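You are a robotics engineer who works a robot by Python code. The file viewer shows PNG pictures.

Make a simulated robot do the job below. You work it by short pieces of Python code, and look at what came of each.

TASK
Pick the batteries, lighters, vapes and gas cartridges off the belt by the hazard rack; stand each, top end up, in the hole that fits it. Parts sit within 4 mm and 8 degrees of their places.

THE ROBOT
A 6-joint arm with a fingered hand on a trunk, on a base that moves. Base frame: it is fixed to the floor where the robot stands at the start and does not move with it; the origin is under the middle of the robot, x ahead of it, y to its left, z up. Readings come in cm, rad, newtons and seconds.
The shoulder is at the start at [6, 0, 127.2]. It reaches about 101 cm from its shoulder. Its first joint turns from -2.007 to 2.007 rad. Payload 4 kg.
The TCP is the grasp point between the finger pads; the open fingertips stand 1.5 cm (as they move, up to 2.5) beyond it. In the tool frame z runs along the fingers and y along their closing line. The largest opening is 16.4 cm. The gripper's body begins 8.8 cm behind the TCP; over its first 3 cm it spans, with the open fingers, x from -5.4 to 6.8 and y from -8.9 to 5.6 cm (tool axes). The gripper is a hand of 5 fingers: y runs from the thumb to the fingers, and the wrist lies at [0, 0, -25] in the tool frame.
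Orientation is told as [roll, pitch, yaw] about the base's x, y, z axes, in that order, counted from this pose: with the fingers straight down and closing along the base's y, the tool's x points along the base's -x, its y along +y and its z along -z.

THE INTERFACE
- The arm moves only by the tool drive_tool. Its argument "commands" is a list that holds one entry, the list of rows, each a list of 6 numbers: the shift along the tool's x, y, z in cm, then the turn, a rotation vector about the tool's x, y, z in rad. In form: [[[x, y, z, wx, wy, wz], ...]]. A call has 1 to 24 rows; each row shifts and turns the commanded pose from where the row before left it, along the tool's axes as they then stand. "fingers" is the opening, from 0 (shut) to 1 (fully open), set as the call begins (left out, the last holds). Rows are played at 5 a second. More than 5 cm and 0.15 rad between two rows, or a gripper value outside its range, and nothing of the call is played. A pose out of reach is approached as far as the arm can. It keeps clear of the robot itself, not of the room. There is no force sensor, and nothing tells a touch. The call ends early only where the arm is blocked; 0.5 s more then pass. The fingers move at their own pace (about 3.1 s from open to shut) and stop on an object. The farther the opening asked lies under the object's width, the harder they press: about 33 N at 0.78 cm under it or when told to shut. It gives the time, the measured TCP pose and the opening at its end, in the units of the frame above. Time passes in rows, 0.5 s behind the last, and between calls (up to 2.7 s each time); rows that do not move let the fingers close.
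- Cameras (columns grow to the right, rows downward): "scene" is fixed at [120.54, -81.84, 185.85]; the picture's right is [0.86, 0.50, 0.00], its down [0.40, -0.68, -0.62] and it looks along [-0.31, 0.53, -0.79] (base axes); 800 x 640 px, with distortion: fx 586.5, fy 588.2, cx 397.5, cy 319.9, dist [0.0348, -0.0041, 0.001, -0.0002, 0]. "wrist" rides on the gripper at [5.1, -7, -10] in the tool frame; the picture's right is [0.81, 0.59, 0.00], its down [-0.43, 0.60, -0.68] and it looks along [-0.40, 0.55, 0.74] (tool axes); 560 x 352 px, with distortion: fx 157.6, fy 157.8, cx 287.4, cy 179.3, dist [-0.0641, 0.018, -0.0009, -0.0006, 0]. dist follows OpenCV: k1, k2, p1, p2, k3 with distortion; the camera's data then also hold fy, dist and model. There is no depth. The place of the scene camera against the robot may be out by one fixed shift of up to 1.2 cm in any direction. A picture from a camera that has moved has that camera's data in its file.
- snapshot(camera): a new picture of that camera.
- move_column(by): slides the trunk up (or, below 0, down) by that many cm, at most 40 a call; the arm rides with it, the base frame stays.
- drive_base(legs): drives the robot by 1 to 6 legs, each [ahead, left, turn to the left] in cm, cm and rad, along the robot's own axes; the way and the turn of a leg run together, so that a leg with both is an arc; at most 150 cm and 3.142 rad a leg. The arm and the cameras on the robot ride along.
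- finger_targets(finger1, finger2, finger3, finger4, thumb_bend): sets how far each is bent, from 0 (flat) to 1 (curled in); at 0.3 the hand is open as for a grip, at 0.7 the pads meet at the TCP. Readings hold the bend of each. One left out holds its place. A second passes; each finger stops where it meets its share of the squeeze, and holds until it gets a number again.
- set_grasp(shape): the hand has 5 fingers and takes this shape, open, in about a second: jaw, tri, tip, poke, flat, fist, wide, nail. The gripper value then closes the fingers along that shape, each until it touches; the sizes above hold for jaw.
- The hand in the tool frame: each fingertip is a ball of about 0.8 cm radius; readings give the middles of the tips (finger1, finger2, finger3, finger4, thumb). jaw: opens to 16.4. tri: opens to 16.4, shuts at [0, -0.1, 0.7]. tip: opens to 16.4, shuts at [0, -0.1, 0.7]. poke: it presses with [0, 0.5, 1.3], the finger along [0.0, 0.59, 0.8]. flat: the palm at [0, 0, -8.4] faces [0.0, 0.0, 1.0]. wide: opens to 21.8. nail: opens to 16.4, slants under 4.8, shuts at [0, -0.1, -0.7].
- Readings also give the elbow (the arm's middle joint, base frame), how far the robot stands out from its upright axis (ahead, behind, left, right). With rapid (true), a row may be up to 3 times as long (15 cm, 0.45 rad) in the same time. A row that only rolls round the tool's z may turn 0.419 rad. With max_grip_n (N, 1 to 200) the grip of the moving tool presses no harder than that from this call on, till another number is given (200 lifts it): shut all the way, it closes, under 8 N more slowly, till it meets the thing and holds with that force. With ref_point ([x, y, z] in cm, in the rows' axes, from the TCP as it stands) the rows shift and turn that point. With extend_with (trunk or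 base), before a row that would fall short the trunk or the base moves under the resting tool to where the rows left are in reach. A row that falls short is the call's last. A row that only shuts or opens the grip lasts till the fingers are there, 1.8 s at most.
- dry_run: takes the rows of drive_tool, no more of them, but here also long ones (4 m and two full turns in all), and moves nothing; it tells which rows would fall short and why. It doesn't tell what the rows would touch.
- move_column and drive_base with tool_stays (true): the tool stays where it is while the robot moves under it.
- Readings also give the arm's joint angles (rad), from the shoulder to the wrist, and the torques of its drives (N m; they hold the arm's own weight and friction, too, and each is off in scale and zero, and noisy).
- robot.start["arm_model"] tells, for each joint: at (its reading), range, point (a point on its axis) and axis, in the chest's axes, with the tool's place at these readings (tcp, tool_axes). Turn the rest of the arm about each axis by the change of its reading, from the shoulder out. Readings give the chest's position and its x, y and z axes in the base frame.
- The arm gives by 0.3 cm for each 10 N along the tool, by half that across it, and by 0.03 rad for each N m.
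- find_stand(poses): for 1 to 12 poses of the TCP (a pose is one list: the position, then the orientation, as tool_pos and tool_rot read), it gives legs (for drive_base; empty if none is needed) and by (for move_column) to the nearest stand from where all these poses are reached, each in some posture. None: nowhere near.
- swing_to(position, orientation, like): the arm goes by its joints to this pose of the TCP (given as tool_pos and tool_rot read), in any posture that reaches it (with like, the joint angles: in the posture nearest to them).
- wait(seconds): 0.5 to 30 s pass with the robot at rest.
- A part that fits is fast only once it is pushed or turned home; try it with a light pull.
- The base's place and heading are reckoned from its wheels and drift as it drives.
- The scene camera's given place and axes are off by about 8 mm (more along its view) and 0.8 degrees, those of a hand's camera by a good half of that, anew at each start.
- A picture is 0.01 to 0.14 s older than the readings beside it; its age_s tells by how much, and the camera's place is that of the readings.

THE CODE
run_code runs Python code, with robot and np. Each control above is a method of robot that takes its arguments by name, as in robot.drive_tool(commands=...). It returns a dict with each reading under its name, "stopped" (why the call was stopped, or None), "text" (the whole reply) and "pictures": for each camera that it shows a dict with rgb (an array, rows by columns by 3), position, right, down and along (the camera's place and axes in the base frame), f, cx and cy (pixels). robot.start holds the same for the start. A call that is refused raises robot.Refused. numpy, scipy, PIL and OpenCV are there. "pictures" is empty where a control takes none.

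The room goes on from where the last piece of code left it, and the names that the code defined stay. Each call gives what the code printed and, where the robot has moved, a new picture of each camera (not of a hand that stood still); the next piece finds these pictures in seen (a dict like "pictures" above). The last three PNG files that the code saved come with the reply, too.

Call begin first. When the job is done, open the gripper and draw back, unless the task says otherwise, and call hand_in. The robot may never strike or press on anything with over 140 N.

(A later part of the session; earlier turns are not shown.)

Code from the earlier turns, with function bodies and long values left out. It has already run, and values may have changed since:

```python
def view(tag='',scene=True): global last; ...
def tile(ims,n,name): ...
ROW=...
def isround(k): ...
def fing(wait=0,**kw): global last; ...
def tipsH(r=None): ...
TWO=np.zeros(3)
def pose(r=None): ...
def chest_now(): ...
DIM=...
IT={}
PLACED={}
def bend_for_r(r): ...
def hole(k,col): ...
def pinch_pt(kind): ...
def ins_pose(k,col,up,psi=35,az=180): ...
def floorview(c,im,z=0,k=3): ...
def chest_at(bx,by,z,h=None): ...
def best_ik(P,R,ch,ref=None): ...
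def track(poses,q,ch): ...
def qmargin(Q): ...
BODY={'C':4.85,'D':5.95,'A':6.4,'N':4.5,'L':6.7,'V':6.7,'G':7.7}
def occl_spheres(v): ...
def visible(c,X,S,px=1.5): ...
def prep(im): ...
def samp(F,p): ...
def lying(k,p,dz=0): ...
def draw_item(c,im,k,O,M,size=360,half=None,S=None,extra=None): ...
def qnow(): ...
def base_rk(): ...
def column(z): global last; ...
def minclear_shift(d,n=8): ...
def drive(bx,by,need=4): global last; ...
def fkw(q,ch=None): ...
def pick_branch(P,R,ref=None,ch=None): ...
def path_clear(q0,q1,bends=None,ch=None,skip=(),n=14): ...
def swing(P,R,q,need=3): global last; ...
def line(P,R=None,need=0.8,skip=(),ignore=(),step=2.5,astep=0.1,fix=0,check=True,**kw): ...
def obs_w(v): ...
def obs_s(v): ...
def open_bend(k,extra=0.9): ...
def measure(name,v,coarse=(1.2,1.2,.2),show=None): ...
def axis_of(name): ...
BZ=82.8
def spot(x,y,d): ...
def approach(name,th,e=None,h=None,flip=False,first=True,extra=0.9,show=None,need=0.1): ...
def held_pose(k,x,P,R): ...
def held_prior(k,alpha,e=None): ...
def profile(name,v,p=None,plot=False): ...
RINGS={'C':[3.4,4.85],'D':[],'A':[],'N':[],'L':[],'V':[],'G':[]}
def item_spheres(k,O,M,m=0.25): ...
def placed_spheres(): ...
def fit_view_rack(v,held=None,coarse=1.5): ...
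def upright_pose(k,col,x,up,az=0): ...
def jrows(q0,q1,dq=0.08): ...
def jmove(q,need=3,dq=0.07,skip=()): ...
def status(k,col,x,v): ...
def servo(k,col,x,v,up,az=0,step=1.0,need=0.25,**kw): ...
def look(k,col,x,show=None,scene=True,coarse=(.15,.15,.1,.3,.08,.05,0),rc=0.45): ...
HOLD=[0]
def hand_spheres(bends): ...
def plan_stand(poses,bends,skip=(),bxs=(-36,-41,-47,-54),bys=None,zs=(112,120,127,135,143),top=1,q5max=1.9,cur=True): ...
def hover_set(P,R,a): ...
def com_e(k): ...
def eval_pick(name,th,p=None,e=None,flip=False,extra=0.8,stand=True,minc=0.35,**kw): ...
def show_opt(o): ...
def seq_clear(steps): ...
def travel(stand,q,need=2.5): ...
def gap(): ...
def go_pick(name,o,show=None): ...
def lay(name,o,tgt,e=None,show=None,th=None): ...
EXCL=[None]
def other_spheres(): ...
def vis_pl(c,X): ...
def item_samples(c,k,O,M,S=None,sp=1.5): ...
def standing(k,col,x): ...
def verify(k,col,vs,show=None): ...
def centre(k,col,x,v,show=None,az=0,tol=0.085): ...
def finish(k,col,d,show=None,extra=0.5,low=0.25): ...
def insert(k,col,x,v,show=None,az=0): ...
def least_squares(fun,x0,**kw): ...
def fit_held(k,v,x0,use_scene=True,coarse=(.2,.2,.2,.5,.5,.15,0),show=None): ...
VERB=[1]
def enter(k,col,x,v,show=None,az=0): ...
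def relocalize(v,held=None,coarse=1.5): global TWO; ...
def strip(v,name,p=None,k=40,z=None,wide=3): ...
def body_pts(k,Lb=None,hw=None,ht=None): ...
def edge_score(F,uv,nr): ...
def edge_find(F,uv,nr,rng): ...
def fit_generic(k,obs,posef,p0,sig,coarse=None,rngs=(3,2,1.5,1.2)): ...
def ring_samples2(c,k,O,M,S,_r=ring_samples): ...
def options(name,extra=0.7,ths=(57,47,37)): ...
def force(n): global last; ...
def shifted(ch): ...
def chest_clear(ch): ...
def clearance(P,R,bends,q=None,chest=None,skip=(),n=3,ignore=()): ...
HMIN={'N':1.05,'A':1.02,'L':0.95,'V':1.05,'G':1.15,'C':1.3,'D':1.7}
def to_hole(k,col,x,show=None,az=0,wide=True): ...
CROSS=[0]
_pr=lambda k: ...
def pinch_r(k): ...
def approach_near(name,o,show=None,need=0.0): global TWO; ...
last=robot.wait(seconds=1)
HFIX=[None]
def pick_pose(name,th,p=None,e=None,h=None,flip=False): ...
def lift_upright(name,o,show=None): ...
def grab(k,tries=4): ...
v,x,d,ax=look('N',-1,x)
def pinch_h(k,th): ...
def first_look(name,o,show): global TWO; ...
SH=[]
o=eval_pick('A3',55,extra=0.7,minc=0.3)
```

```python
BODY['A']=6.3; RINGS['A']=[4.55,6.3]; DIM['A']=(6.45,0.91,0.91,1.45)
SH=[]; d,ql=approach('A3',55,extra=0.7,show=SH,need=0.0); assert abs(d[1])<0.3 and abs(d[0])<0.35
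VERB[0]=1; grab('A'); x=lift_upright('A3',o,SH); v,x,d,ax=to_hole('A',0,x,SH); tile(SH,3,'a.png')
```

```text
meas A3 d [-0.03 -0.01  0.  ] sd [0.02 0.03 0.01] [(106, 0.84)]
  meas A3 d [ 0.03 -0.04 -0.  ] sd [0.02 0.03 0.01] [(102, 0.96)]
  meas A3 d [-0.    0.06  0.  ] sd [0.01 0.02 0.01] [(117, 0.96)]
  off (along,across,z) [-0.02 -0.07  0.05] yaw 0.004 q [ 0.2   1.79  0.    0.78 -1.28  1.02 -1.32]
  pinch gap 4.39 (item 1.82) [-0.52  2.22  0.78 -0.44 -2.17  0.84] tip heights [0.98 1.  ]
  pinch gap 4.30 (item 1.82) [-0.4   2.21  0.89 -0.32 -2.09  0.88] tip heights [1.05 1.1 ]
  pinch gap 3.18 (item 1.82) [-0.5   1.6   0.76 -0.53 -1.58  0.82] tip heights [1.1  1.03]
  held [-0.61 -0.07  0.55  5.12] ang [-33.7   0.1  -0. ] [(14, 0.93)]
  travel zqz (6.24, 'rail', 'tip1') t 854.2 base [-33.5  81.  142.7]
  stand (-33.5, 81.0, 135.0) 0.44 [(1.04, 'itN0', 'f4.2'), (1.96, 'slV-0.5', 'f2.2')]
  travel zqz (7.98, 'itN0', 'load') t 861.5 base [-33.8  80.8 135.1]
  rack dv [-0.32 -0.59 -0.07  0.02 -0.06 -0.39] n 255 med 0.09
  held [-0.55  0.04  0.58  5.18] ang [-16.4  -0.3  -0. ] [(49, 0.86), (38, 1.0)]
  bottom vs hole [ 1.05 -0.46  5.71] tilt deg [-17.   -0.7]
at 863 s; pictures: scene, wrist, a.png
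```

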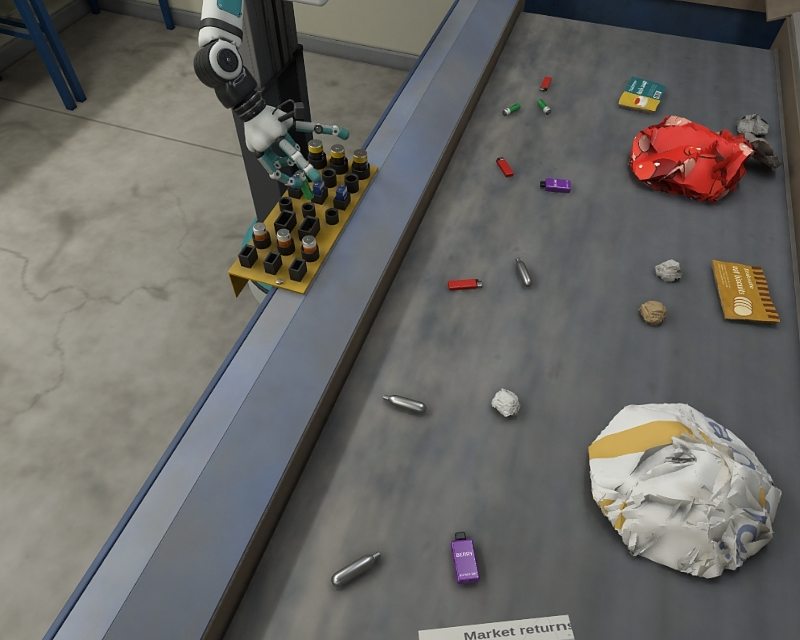

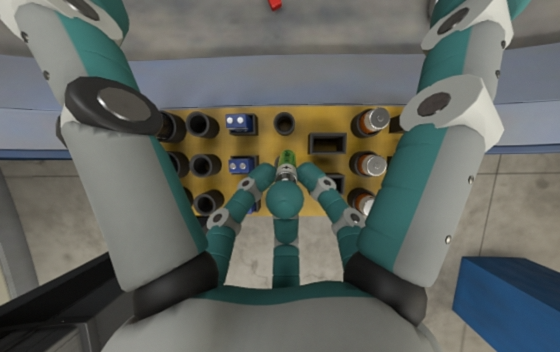

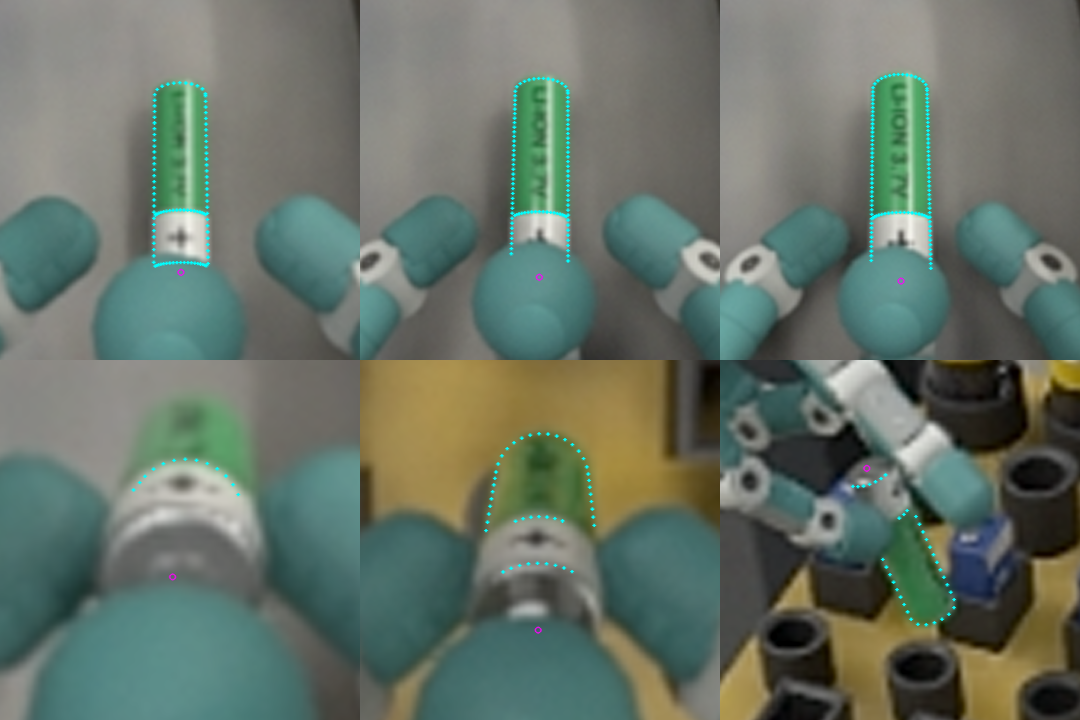

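```python
VERB[0]=0; SH=[]; servo('A',0,x,v,5.5); v,x,d,ax=look('A',0,x); insert('A',0,x,v,SH); tile(SH,4,'a.png')
```

```text
bottom vs hole [ 0.36 -0.22  5.68] tilt deg [-3.4  1.6] 
  bottom vs hole [ 0.22 -0.13  3.17] tilt deg [-1.1  0.7] 
  bottom vs hole [-0.11  0.    2.74] tilt deg [-0.2 -0.1] 
  bottom vs hole [-0.01  0.05  2.8 ] tilt deg [ 0.1 -0.4] 
  bottom vs hole [0.21 0.02 1.6 ] tilt deg [-1.   1.8] 
  tips moved 0.00
  release at up 0.30 [(1.03, 'itN0', 'f4.2')]
  STANDS A 0 offset [ 0.02 -0.02  0.18] tilt [-0.   0.9] [(19, 1.0), (38, 0.95)]
at 873 s; pictures: scene, wrist, a.png
```

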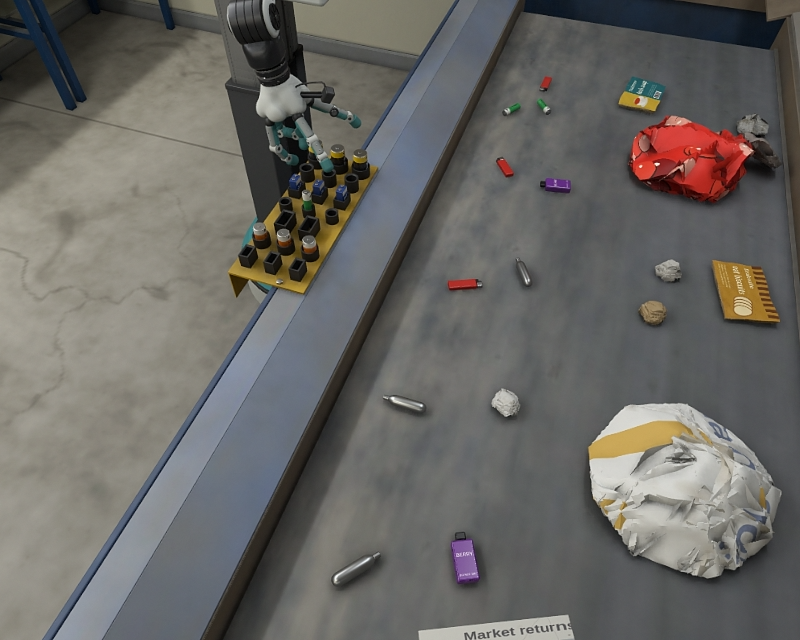

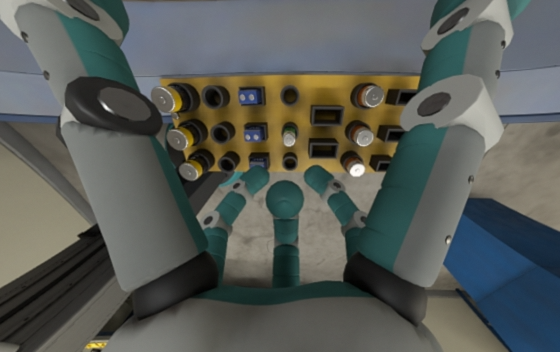

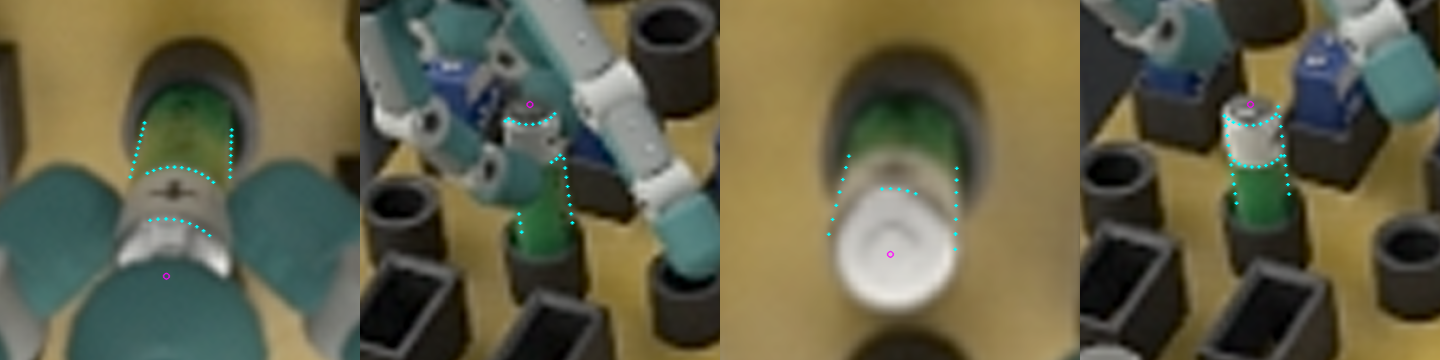

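```python
def pinch_h(k,th): return HFIX[0] or max(HMIN[k],{'L':0.8}.get(k,0.95)+0.48*np.cos(np.radians(th)))
def refit_scene(names):
    v=view('all'); 
    for n_ in names:
        k=n_[0]; p,sd,ql=fit_generic(k,[obs_s(v)],lambda x:lying(k,x),IT[n_],[.5,.5,.15],np.array([.5,.5,.12]),(1.5,1.2)); print(n_,(p-IT[n_]).round(2),ql); IT[n_]=p
refit_scene(['A1','A2'])
SH=[]; o=eval_pick('A1',42,extra=0.7,minc=0.3); show_opt(o); travel(o['st']['stand'],o['st']['Q'][-1]); d,ql=approach_near('A1',o,SH); assert np.abs(d[:2]).max()<0.3
VERB[0]=1; grab('A'); x=lift_upright('A1',o,SH); tile(SH,4,'a.png')
```

```text
A1 [ 0.07 -0.45 -0.  ] [(45, 0.96)]
A2 [ 0.13 -0.28  0.  ] [(43, 0.98)]
  th 42 flip False at [  31.   95. -121.] adj 0.71 (2.03, 'rail', 'palm') ((-33.9, 80.4, 112.0), 'm', 0.51, 'q', [0.0, 0.7, 0.0, 1.9, 1.4, 0.6, 0.2])
  travel zqz (8.09, 'rail', 'f4.2') t 884.7 base [-33.7  80.8 112. ]
  meas A1 d [-0.21 -0.26  0.02] sd [0.03 0.03 0.02] [(83, 0.94)]
  meas A1 d [0.07 0.2  0.  ] sd [0.02 0.02 0.01] [(107, 0.96)]
   [(0.31, 'belt', 'tip2'), (2.23, 'rail', 'palm'), (7.38, 'A2', 'tip1')]
  meas A1 d [-0.03 -0.01 -0.01] sd [0.02 0.02 0.01] [(123, 0.97)]
  off (along,across,z) [-0.02  0.02 -0.05] yaw -0.006
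  pinch gap 2.93 (item 1.82) [-0.72  2.4   0.71 -0.12 -0.53  0.39] tip heights [1.15 1.79]
  held [-0.75  0.97  0.44  5.24] ang [34.1 -4.6  0. ] [(92, 0.96)]
  travel zqz (9.39, 'rail', 'load') t 906.0 base [-33.5  80.9 134.9]
at 906 s; pictures: scene, wrist, a.png
```

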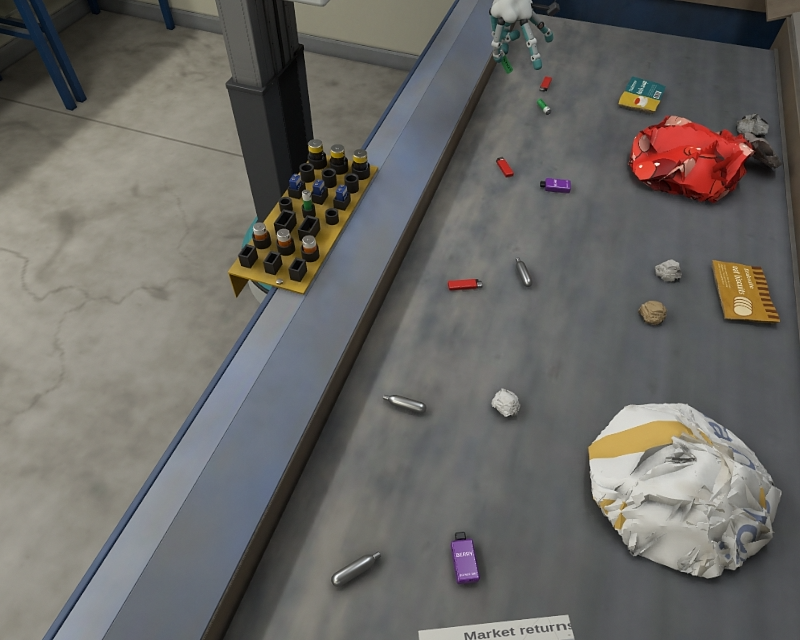

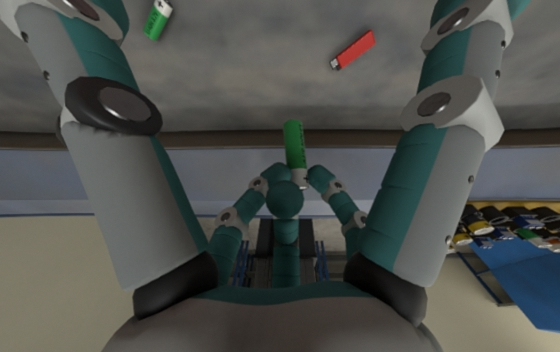

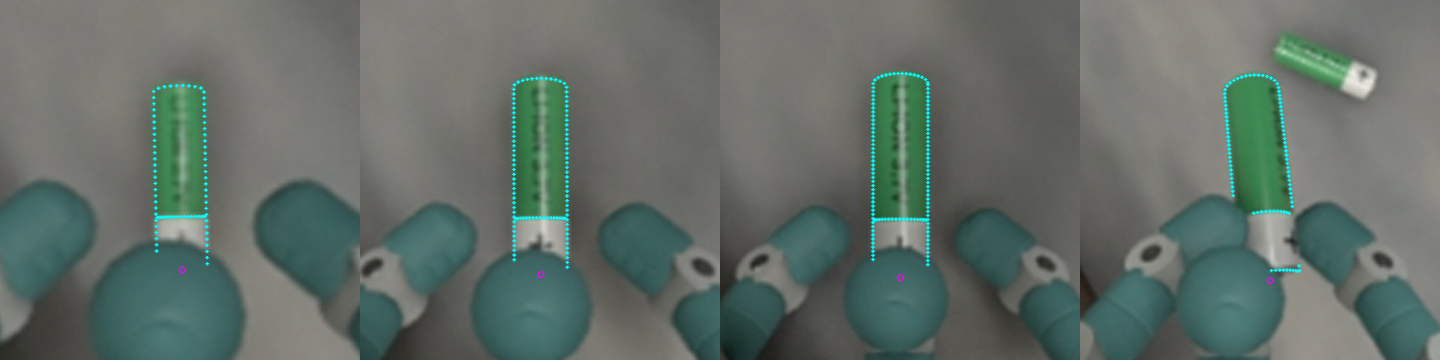

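```python
SH=[]; v=view('A1'); x=fit_held('A',v,x,False,(.15,.1,.1,.2,.25,.05,0),SH); print(tipsH()[[1,3]].ravel())
v,x,d,ax=to_hole('A',1,x,SH); tile(SH,3,'a.png')
```

```text
held [-0.79  0.99  0.46  5.27] ang [35.  -3.9  0. ] [(94, 0.94)]
[-0.678  2.606  0.84  -0.103 -0.432  0.32 ]
  stand (-36.0, 22.5, 135.0) 0.11 [(1.35, 'itN1', 'f4.2'), (2.07, 'slA1', 'tip4')]
  travel zbqz (5.78, 'itA0', 'load') t 912.2 base [-36.   22.4 134.8]
  rack dv [-0.38 -0.06  0.04 -0.11 -0.08 -0.4 ] n 259 med 0.10
  held [-0.9   0.92  0.54  5.33] ang [37.9 -3.7  0. ] [(96, 0.9), (27, 1.0)]
  bottom vs hole [-0.55  0.16  7.2 ] tilt deg [-3.   0.4]
at 913 s; pictures: scene, wrist, a.png
```

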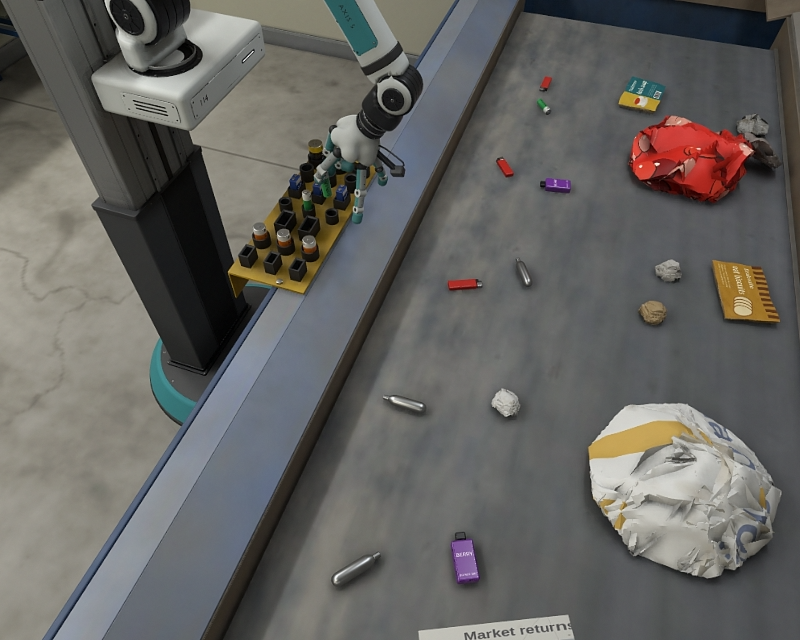

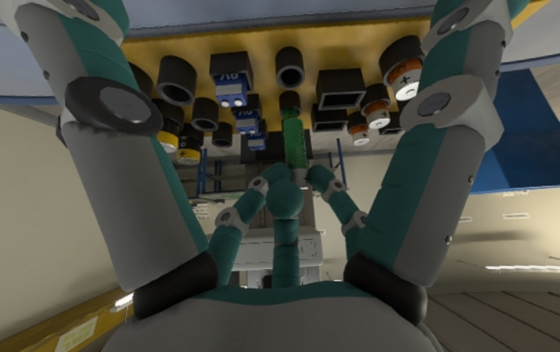

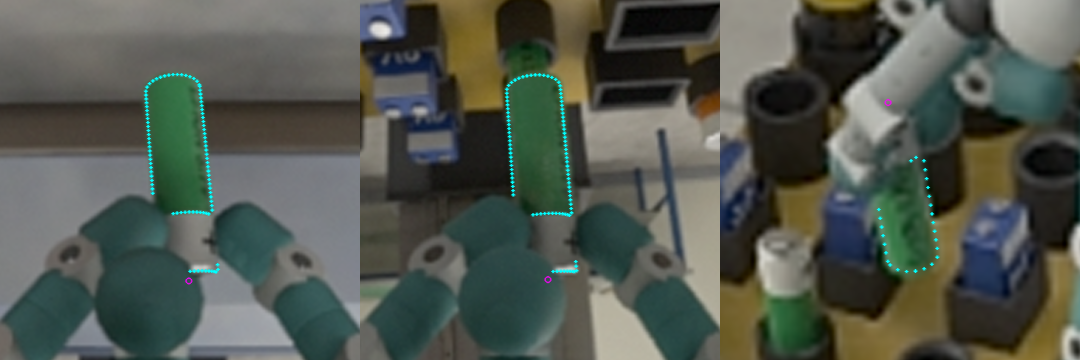

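```python
def release_bends(k,extra):
    c=tipsH()[[1,3],1].mean(); return bend_for_r(pinch_r(k)+extra+c/0.951),bend_for_r(pinch_r(k)+extra-c/0.951)
def finish(k,col,d,show=None,extra=0.5,low=0.25):
    P,R=pose(); b2,b4=release_bends(k,extra); B=list(last['bend']); Bo=[B[0],b2,B[2],b4,B[4]]; dz=0
    while d[2]-dz-0.1>=low and min(clearance(P-[0,0,dz+.1],R,bb,n=1)[0][0] for bb in(B,Bo))>0.6: dz+=0.1
    if dz>0.15: line(P-[0,0,dz],step=0.4,need=0.2)
    print('  release at up %.2f'%(d[2]-dz),clearance(*pose(),Bo,n=1)); fing(0.5,finger2=b2,finger4=b4)
    P,R=pose(); line(P+[0,0,DIM[k][3]+1.1],step=0.8,check=False); line(P+[0,0,6],check=False); PLACED[(k,col)]=1
    v=view('placed'); EXCL[0]=None
    try: relocalize(v,None,0.3)
    except RuntimeError as e_: print('  ',e_)
    verify(k,col,[v],show); line(pose()[0]+[0,0,5],check=False)
VERB[0]=0; SH=[]; print(qnow()); insert('A',1,x,v,SH); tile(SH,4,'a.png')
```

```text
[ 0.056  0.649  0.     1.888 -0.089  1.211  2.545]
  bottom vs hole [0.46 0.01 3.06] tilt deg [-3.7 -0.3] 
  bottom vs hole [0.05 0.03 2.77] tilt deg [-0.7  0.4] 
  bottom vs hole [-0.02 -0.09  1.6 ] tilt deg [ 0.  -0.2] 
  tips moved 0.11
  release at up 0.30 [(1.27, 'itN1', 'f4.2')]
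  STANDS A 1 offset [ 0.03 -0.01  0.11] tilt [0.9 0.4] [(84, 0.96), (36, 0.97)]
Traceback (most recent call last):
  File "code92", line 14, in <module>
    VERB[0]=0; SH=[]; print(qnow()); insert('A',1,x,v,SH); tile(SH,4,'a.png')
                                     ~~~~~~^^^^^^^^^^^^^^
  File "code48", line 58, in insert
    v,x,d=centre(k,col,x,v,None,az); v,x,d=enter(k,col,x,v,show,az); finish(k,col,d,show)
                                                                     ~~~~~~^^^^^^^^^^^^^^
  File "code92", line 13, in finish
    verify(k,col,[v],show); line(pose()[0]+[0,0,5],check=False)
                            ~~~~^^^^^^^^^^^^^^^^^^^^^^^^^^^^^^^
  File "code24", line 8, in line
    if m<0.02 or np.abs(np.diff(np.r_[[qnow()],Q],axis=0)).max()>0.5: raise RuntimeError('line: joints %s %s'%(m,Q[-1]))
                                                                      ^^^^^^^^^^^^^^^^^^^^^^^^^^^^^^^^^^^^^^^^^^^^^^^^^^
RuntimeError: line: joints -0.02573840266016747 [ 0.067  0.668  0.     1.771 -0.082  1.439  2.521]
at 922 s; pictures: scene, wrist
```

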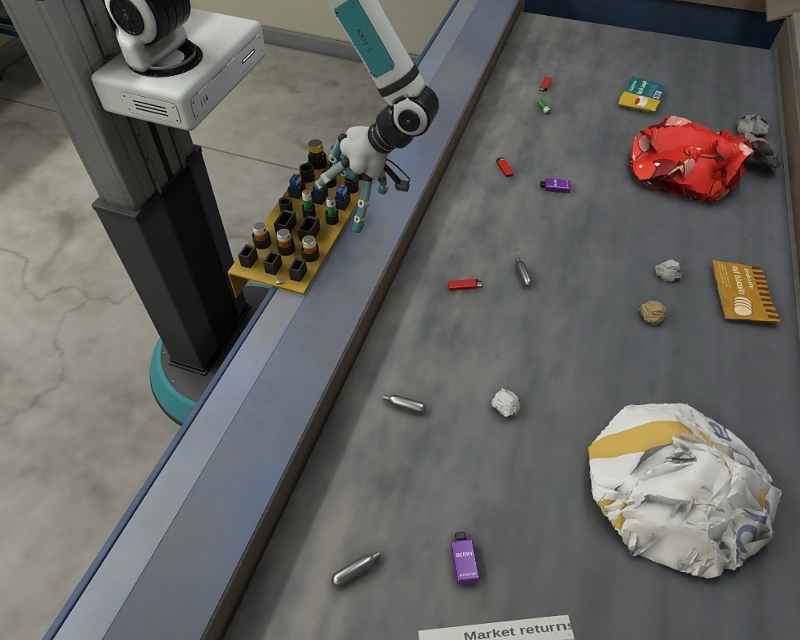

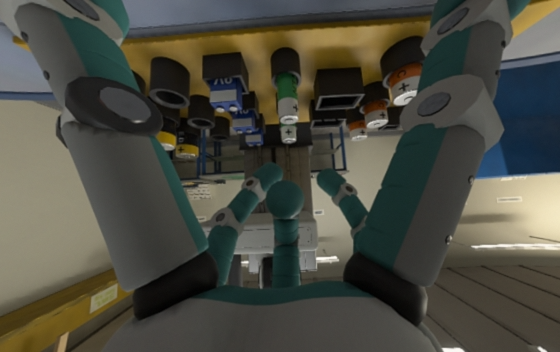

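```python
def rise(dz):
    try: line(pose()[0]+[0,0,dz],check=False)
    except RuntimeError as e_:
        if 'line:' not in str(e_): raise
        column(min(145,chest_now()[2]+dz))
def finish(k,col,d,show=None,extra=0.5,low=0.25):
    P,R=pose(); b2,b4=release_bends(k,extra); B=list(last['bend']); Bo=[B[0],b2,B[2],b4,B[4]]; dz=0
    while d[2]-dz-0.1>=low and min(clearance(P-[0,0,dz+.1],R,bb,n=1)[0][0] for bb in(B,Bo))>0.6: dz+=0.1
    if dz>0.15: line(P-[0,0,dz],step=0.4,need=0.2)
    print('  release at up %.2f'%(d[2]-dz),clearance(*pose(),Bo,n=1)); fing(0.5,finger2=b2,finger4=b4)
    P,R=pose(); line(P+[0,0,DIM[k][3]+1.1],step=0.8,check=False); PLACED[(k,col)]=1; rise(5-DIM[k][3])
    v=view('placed'); EXCL[0]=None
    try: relocalize(v,None,0.3)
    except RuntimeError as e_: print('  ',e_)
    verify(k,col,[v],show); rise(5)
def to_hole(k,col,x,show=None,az=0,wide=True):
    h=ROW[k][1]; ps=[upright_pose(k,col,x,u,az) for u in(0.3,3,6,12)]; B=last['bend']; far=abs(az)>90
    s_=plan_stand(ps,B,bxs=(-52,-60,-68,-75) if far else(-33,-36,-42,-48,-54),bys=np.array([-16,-5,5,16] if far else[-16,-5,5])+ROW[k][0],zs=(108,114,120,127) if far else(120,127,135,143),q5max=1.2,cur=False)[0]; print('  stand',s_['stand'],s_['m'],clearance(*ps[0],B,n=2))
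    HOLD[0]=DIM[k][0]*0.75
    try: travel(s_['stand'],s_['Q'][-1],need=2)
    finally: HOLD[0]=0
    tall=max([DIM[kk][0] for kk,c in PLACED if abs(ROW[kk][0]-ROW[k][0])<7]+[h+2])
    line(*upright_pose(k,col,x,max(h+3.5,tall+0.8),az)); return look(k,col,x,show,rc=1.8,coarse=(.25,.15,.1,.35,.25,.06,0))
def grab(k,tries=4):
    W=BODY[k]+0.1 if CROSS[0] else 2*DIM[k][1]; lim=1.7 if CROSS[0] else 1.55; b_=open_bend(k,0.05)
    for i in range(4):
        fing(0,finger2=b_,finger4=b_); t=tipsH()[[1,3]]; P,R=pose(); hh=(P+np.array(last['fingertips'])[[1,3]]@R.T)[:,2]-BZ
        if np.abs(t[:,1]).max()<W/2+0.8+0.33: break
        print('  short',t[:,1].round(2),hh.round(2))
        if hh.min()<1.15: line(P+[0,0,0.13],check=False)
    for i in range(tries+1):
        fing(0.8,finger2=0.74,finger4=0.74); t=tipsH()[[1,3]]; w=t[0,1]-t[1,1]; P,R=pose(); hh=(P+np.array(last['fingertips'])[[1,3]]@R.T)[:,2]-BZ
        print('  pinch gap %.2f (item %.2f)'%(w,W),t.ravel().round(2),'tip heights',hh.round(2))
        if w-W<lim or i==tries: break
        if i>=1 and hh.min()<1.1: line(P+[0,0,0.15],check=False)
    if not 0.45<w-W<lim+0.15: raise RuntimeError('odd pinch')
rise(7); SH=[]; tg=spot(41.5,96,-172)
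o=eval_pick('A2',12,e=com_e('A'),extra=0.7); show_opt(o); show_opt(eval_pick('A2',12,p=tg,e=com_e('A'))); show_opt(eval_pick('A2',50,p=tg))
go_pick('A2',o,SH); grab('A'); line(pose()[0]+[0,0,1],check=False,step=.6); print(gap()); tile(SH,3,'a.png')
```

```text
th 12 flip False at [ 40. 100. -53.] adj 1.06 (3.33, 'L1', 'tip1') ((-30.0, 84.4, 135.0), 'm', 0.37, 'q', [-0.2, 1.5, 0.0, 0.8, 0.2, 1.0, 0.3])
  th 12 flip False at [  42.   96. -172.] adj 1.06 (9.06, 'L1', 'f4.1') ((-36.0, 83.3, 112.0), 'm', 0.44, 'q', [-0.2, 1.0, 0.0, 1.1, -0.0, 0.8, 2.6])
  th 50 flip False at [  42.   96. -172.] adj 0.57 (4.82, 'rail', 'wrist') ((-36.0, 81.1, 143.0), 'm', 0.42, 'q', [-0.2, 1.6, 0.0, 1.2, 0.1, -0.5, 2.5])
  travel zbqz (10.4, 'itA1', 'tip1') t 936.1 base [-29.9  84.3 134.9]
  meas A2 d [-0.23  0.64  0.01] sd [0.02 0.02 0.01] [(120, 0.97)]
  meas A2 d [ 0.01 -0.09  0.01] sd [0.02 0.02 0.01] [(126, 0.8)]
  meas A2 d [-0.14  0.19 -0.  ] sd [0.03 0.03 0.02] [(101, 0.73)]
  off (along,across,z) [ 0.24 -0.17 -0.17] yaw -0.002 q [-0.18  1.5   0.    0.8   0.23  0.95  0.33]
  pinch gap 3.00 (item 1.82) [-0.47  1.51  0.77 -0.45 -1.49  0.85] tip heights [1.26 1.2 ]
2.9210298404074795
at 946 s; pictures: scene, wrist, a.png
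```

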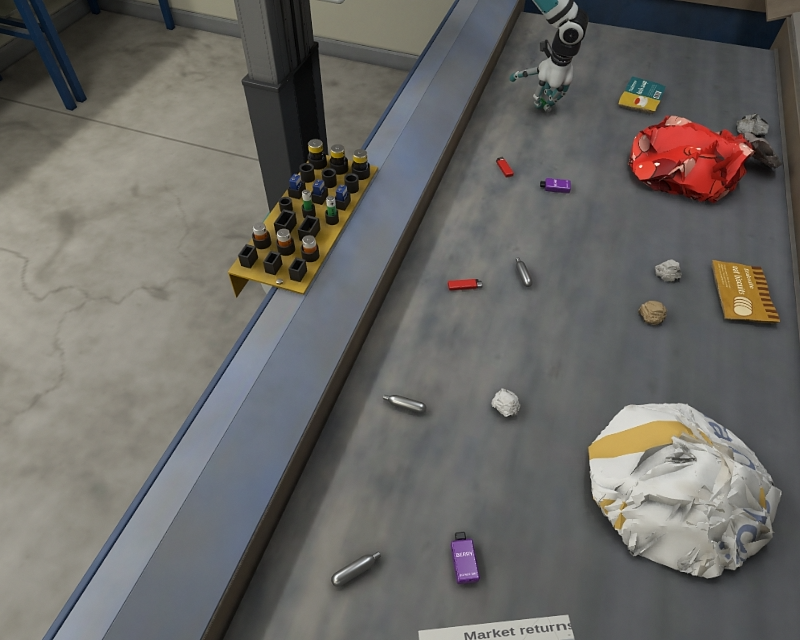

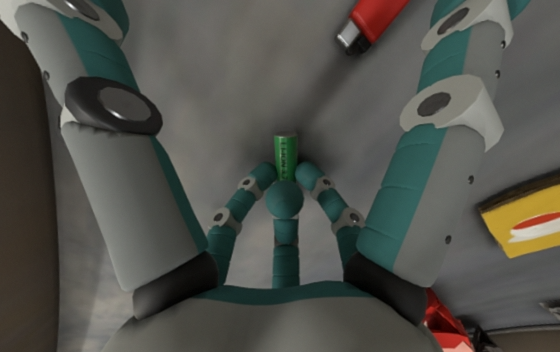

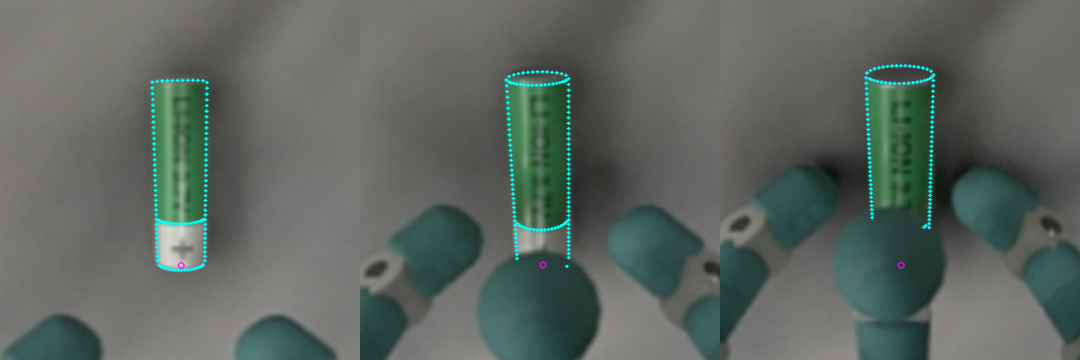

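```python
SH=[]; lay('A2',o,tg,show=SH)
o=eval_pick('A2',50,minc=0.3); show_opt(o); go_pick('A2',o,SH); VERB[0]=1
grab('A'); x=lift_upright('A2',o,SH); x[4]=max(x[4],-0.2); v,x,d,ax=to_hole('A',-1,x,SH,az=180); tile(SH,4,'a.png')
```

```text
th 12 flip False at [  42.   96. -172.] adj 1.06 (9.13, 'L1', 'f4.1') ((-29.9, 84.3, 112.0), 'm', 0.44, 'q', [-0.2, 0.8, 0.0, 1.5, -0.0, 0.6, 2.6])
  travel zqz (8.88, 'belt', 'load') t 958.4 base [-30.1  84.2 112.2]
  meas A2 d [ 0.26 -0.09  0.02] sd [0.02 0.02 0.01] [(117, 1.0)]
  th 50 flip False at [  42.   96. -171.] adj 0.57 (4.97, 'rail', 'wrist') ((-30.0, 84.2, 143.0), 'm', 0.49, 'q', [-0.2, 1.5, 0.0, 1.4, 0.0, -0.7, 2.5])
  travel zqz (6.38, 'A2', 'tip2') t 975.0 base [-29.9  84.2 142.5]
  meas A2 d [0.04 0.16 0.  ] sd [0.03 0.02 0.01] [(108, 0.98)]
  meas A2 d [-0.02  0.06 -0.  ] sd [0.03 0.02 0.01] [(109, 0.94)]
  meas A2 d [ 0.1 -0.2  0. ] sd [0.02 0.01 0.01] [(120, 0.97)]
  off (along,across,z) [ 0.1  -0.14  0.02] yaw 0.003 q [-0.18  1.52  0.    1.46  0.01 -0.71  2.52]
  pinch gap 2.96 (item 1.82) [-0.47  1.54  0.78 -0.5  -1.43  0.81] tip heights [1.31 1.28]
  held [-0.76  0.09  0.63  5.34] ang [19.9 -0.6  0. ] [(93, 0.86)]
  travel zqz (10.63, 'belt', 'load') t 989.5 base [-29.9  84.2 142.5]
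  stand (-68.0, 33.5, 114.0) 0.51 [(1.65, 'itN-1', 'f2.2'), (2.33, 'slA-1', 'tip4')]
  travel zqbz (6.23, 'itA0', 'load') t 1010.4 base [-69.3  33.7 114.2]
  rack dv [-0.1  -0.35 -0.12  0.03  0.08 -0.97] n 267 med 0.10
  held [-0.93  0.08  0.71  5.48] ang [25.1  0.1 -0. ] [(99, 0.89), (35, 0.97)]
  bottom vs hole [-0.74 -0.26  6.81] tilt deg [ 5.2 -0.4]
at 1011 s; pictures: scene, wrist, a.png
```

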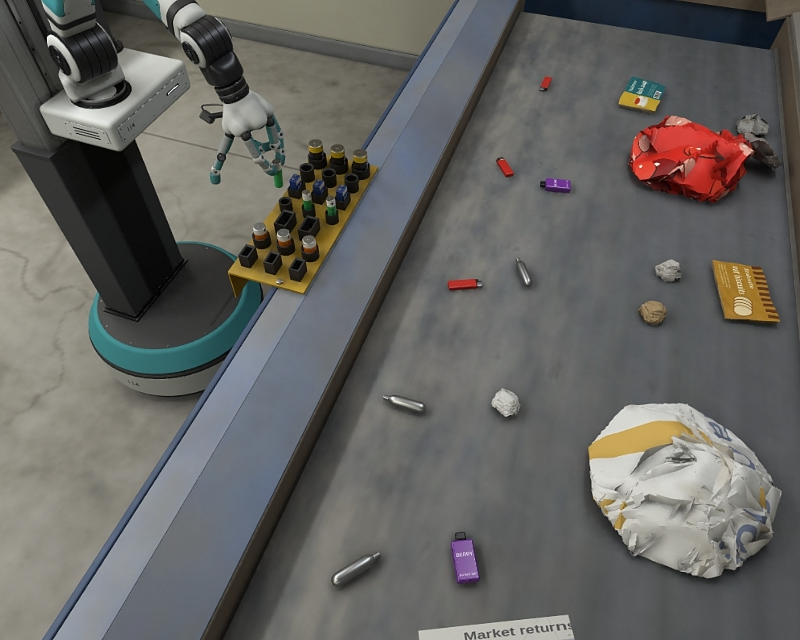

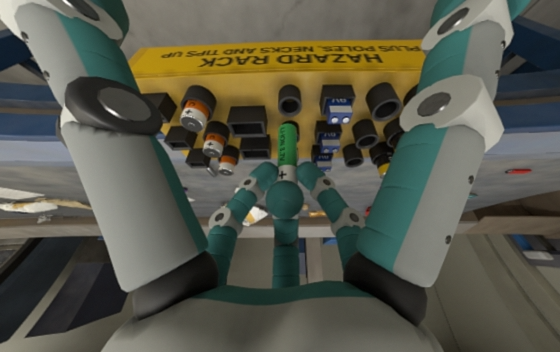

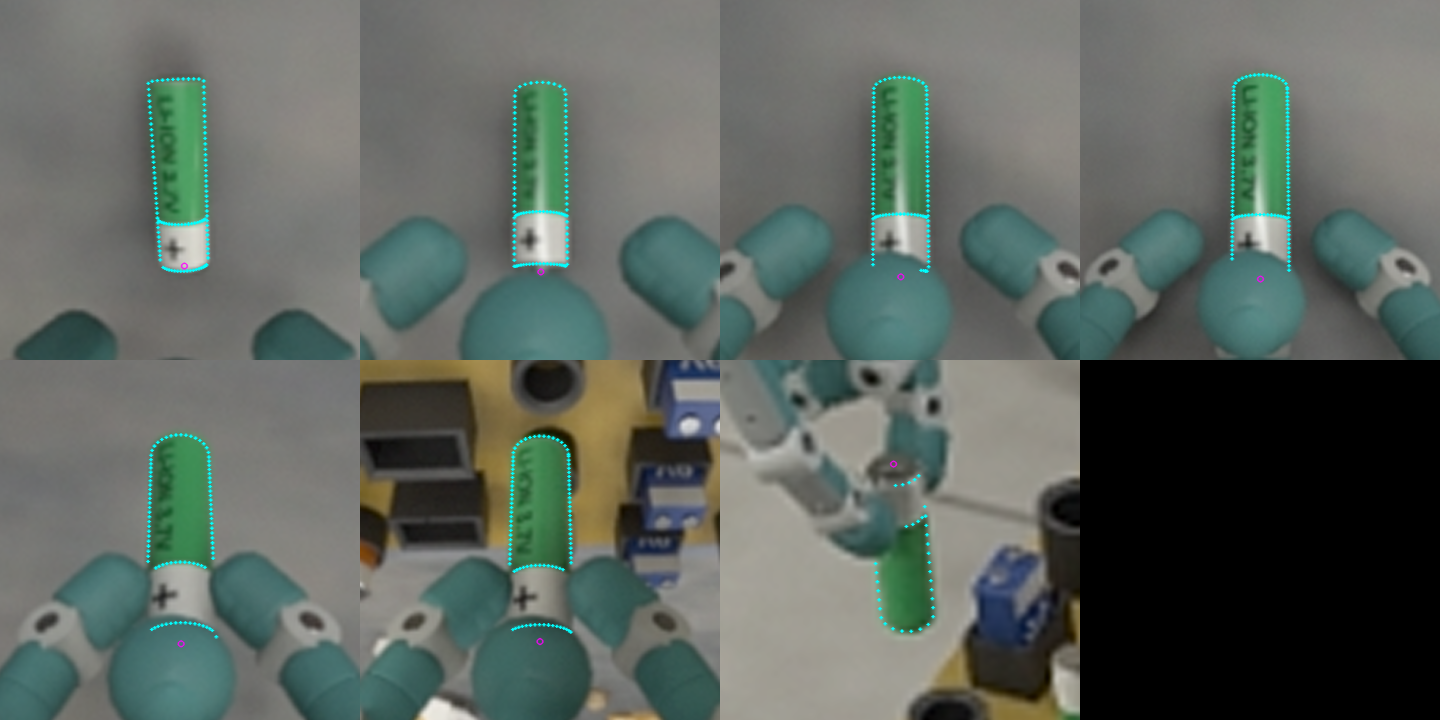

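```python
VERB[0]=0; SH=[]; insert('A',-1,x,v,SH,az=180); tile(SH,4,'a.png')
refit_scene(['L1','L2','L3'])
for n_ in ('L1','L2','L3','V1','V2','G1','G2','G3'):
    print(n_)
    for th in (55,48): show_opt(eval_pick(n_,th,minc=0.2))
```

```text
bottom vs hole [0.18 0.13 3.11] tilt deg [0.8 0.5] 
  bottom vs hole [ 0.08 -0.07  2.82] tilt deg [0.3 0.1] 
  bottom vs hole [-0.02 -0.03  2.69] tilt deg [0.7 0.1] 
  bottom vs hole [0.04 0.03 1.61] tilt deg [0.5 0.2] 
  tips moved 0.00
  release at up 0.31 [(1.48, 'itN-1', 'f2.2')]
  STANDS A -1 offset [-0.02 -0.01  0.13] tilt [-1.2 -0. ] [(70, 0.94), (36, 0.92)]
L1 [ 0.09 -0.37 -0.  ] [(22, 1.0)]
L2 [ 0.02 -0.18  0.01] [(31, 1.0)]
L3 [ 0.07 -0.12  0.  ] [(44, 1.0)]
L1
  th 55 flip False at [ 38. 114. -93.] adj 0.34 (11.59, 'rail', 'tip5') ((-30.0, 53.3, 112.0), 'm', 0.45, 'q', [-0.6, 1.3, 0.0, 0.7, 1.2, 0.8, 0.8])
  th 48 flip False at [ 38. 114. -93.] adj 0.45 (11.47, 'rail', 'tip5') ((-30.0, 55.3, 112.0), 'm', 0.47, 'q', [-0.6, 1.3, 0.0, 0.8, 1.0, 0.8, 0.9])
L2
  th 55 flip False at [ 35.  68. 126.] adj 0.34 (3.27, 'rail', 'palm') ((-41.0, 60.9, 135.0), 'm', 0.42, 'q', [-0.4, 1.6, 0.0, 0.9, -1.3, 1.0, -1.4])
  th 48 flip False at [ 35.  68. 126.] adj 0.45 (4.15, 'rail', 'palm') ((-47.0, 59.2, 127.0), 'm', 0.41, 'q', [-0.4, 1.5, 0.0, 0.7, -1.1, 1.0, -1.8])
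L3
  th 55 flip False at [37. 21. 26.] adj 0.34 (1.13, 'G1', 'palm') 
  th 48 flip False at [37. 21. 26.] adj 0.45 (2.53, 'G1', 'palm') 
V1
  th 55 flip False at [  50.   64. -169.] adj 0.51 (2.48, 'L2', 'palm') ((-30.0, 47.7, 135.0), 'm', 0.46, 'q', [-0.2, 1.4, 0.0, 1.3, 0.0, -0.6, 2.5])
  th 48 flip False at [  50.   64. -169.] adj 0.62 (3.77, 'L2', 'palm') ((-36.0, 98.1, 112.0), 'm', 0.51, 'q', [0.5, 1.3, 0.0, 0.8, 1.0, 0.6, 1.0])
V2
  th 55 flip False at [ 52. -38. 116.] adj 0.51 (8.05, 'G3', 'f2.1') ((-30.0, 6.6, 112.0), 'm', 0.52, 'q', [0.3, 1.3, 0.0, 0.8, -1.3, 0.6, -2.1])
  th 48 flip False at [ 52. -38. 116.] adj 0.62 (8.04, 'G3', 'f2.1') ((-30.0, 4.8, 112.0), 'm', 0.48, 'q', [0.3, 1.3, 0.0, 0.8, -1.0, 0.7, -2.3])
G1
  th 55 flip False at [ 49.  29. 119.] adj 0.49 (5.81, 'L3', 'f2.2') ((-36.0, 36.3, 120.0), 'm', 0.4, 'q', [-0.2, 1.4, 0.0, 0.8, -1.2, 1.0, -1.7])
  th 48 flip False at [ 49.  29. 119.] adj 0.6 (5.81, 'L3', 'f2.2') ((-36.0, 34.5, 120.0), 'm', 0.42, 'q', [-0.2, 1.4, 0.0, 0.8, -1.1, 0.9, -1.9])
G2
  th 55 flip False at [  34.  -14. -180.] adj -2.49 (-1.79, 'rail', 'palm') 
  th 48 flip False at [  34.  -14. -180.] adj -1.23 (-0.53, 'rail', 'palm') 
G3
  th 55 flip False at [ 36. -46.  50.] adj 0.49 (3.66, 'V2', 'palm') 
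  th 48 flip False at [ 36. -46.  50.] adj 0.6 (5.15, 'V2', 'palm')
at 1022 s; pictures: scene, wrist, a.png
```

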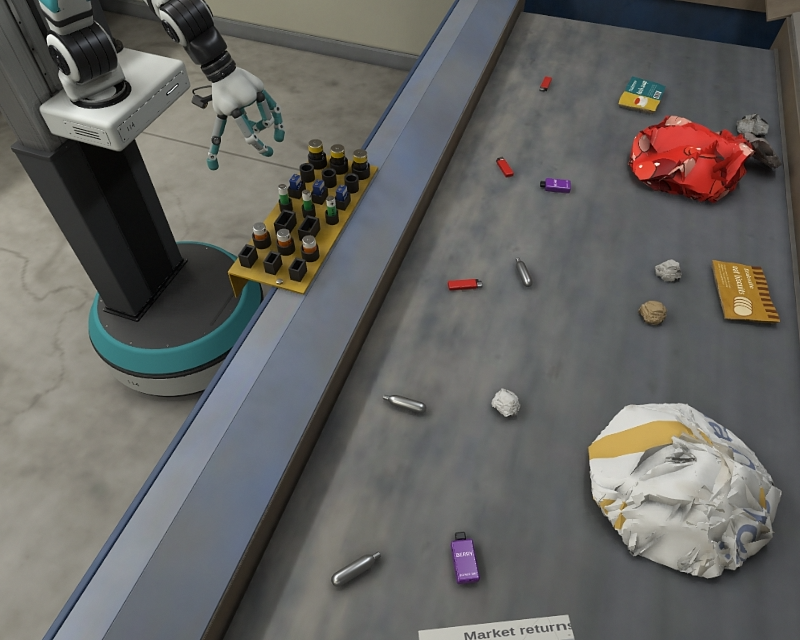

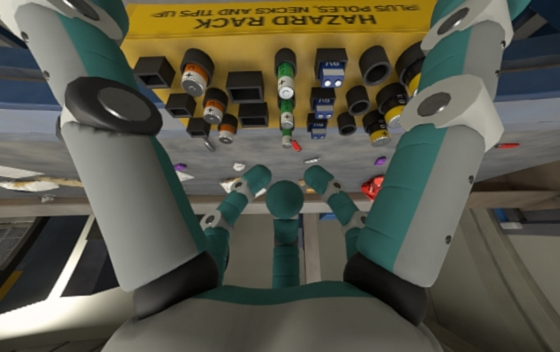

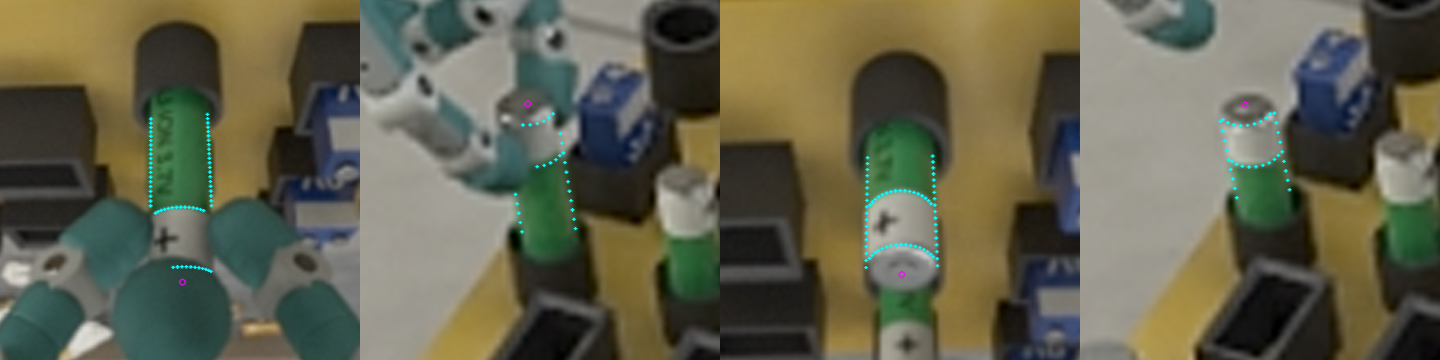

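```python
SH=[]; o=eval_pick('V1',55,minc=0.3); show_opt(o); vs=first_look('V1',o,SH); tile(SH,2,'a.png')
```

```text
th 55 flip False at [  50.   64. -169.] adj 0.51 (2.48, 'L2', 'palm') ((-30.0, 47.7, 135.0), 'm', 0.46, 'q', [-0.2, 1.4, 0.0, 1.3, 0.0, -0.6, 2.5])
  travel zbqz (10.71, 'V1', 'tip2') t 1041.4 base [-30.2  48.1 134.5]
  meas V1 d [-0.24 -0.23 -0.  ] sd [0.05 0.04 0.02] [(72, 0.96)]
  meas V1 d [-0.08 -0.08  0.01] sd [0.04 0.03 0.01] [(81, 0.95)]
[[(-0.14, 32), (0.54, 40), (0.9, 38), (3.54, 26), (4.26, 27), (6.4, 55), (6.7, 51), (7.3, 21)], [(0.0, 33), (0.64, 40), (0.98, 37), (3.64, 35), (4.28, 32), (6.28, 61), (6.82, 68), (7.8, 39), (8.14, 31)]]
at 1044 s; pictures: scene, wrist, b.png, a.png
```

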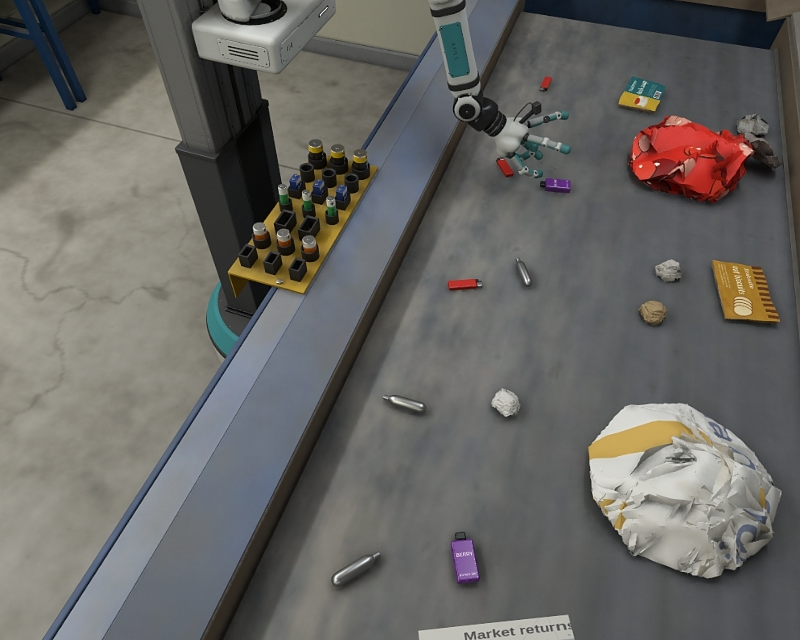

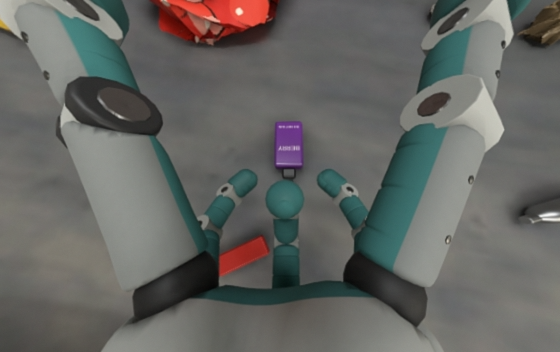

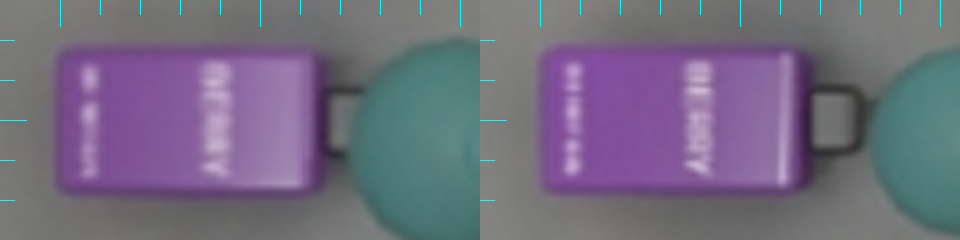

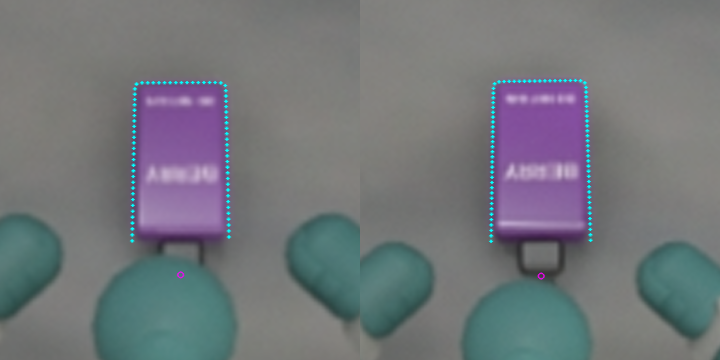

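```python
BODY['V']=6.5; DIM['V']=(7.9,1.87,0.9,2.45)
SH=[]; d,ql=approach('V1',55,extra=0.8,show=SH,need=0.0); assert abs(d[1])<0.3 and abs(d[0])<0.35
VERB[0]=1; grab('V'); x=lift_upright('V1',o,SH); v,x,d,ax=to_hole('V',.5,x,SH); tile(SH,3,'a.png')
```

```text
meas V1 d [0.   0.05 0.02] sd [0.04 0.04 0.02] [(78, 1.0)]
  meas V1 d [ 0.04 -0.17 -0.02] sd [0.03 0.02 0.01] [(99, 0.98)]
  meas V1 d [-0.01  0.   -0.  ] sd [0.02 0.02 0.01] [(116, 0.99)]
  off (along,across,z) [0.05 0.06 0.07] yaw -0.002 q [-0.22  1.42  0.    1.35  0.01 -0.6   2.51]
  short [ 2.8  -3.01] [0.99 1.04]
  pinch gap 5.14 (item 3.74) [-0.87  2.62  0.97 -0.84 -2.52  1.04] tip heights [1.32 1.3 ]
  held [-1.01  0.05  0.68  5.6 ] ang [ 9.5 -0.   0. ] [(70, 0.0)]
  travel zqz (10.14, 'belt', 'load') t 1061.1 base [-30.2  48.1 134.5]
  stand (-42.0, 16.6, 135.0) 0.46 [(1.35, 'itA0', 'f4.2'), (1.62, 'itA1', 'f4.2')]
  travel zqbz (4.25, 'itA1', 'load') t 1065.2 base [-41.7  16.9 134.6]
  held [-1.    0.33  0.62  5.37] ang [11.2  0.1 -0.1] [(72, 0.62), (34, 0.56)]
  bottom vs hole [ 0.23 -0.46  7.44] tilt deg [-1.6  0. ] yaw 0.2
at 1066 s; pictures: scene, wrist, a.png
```

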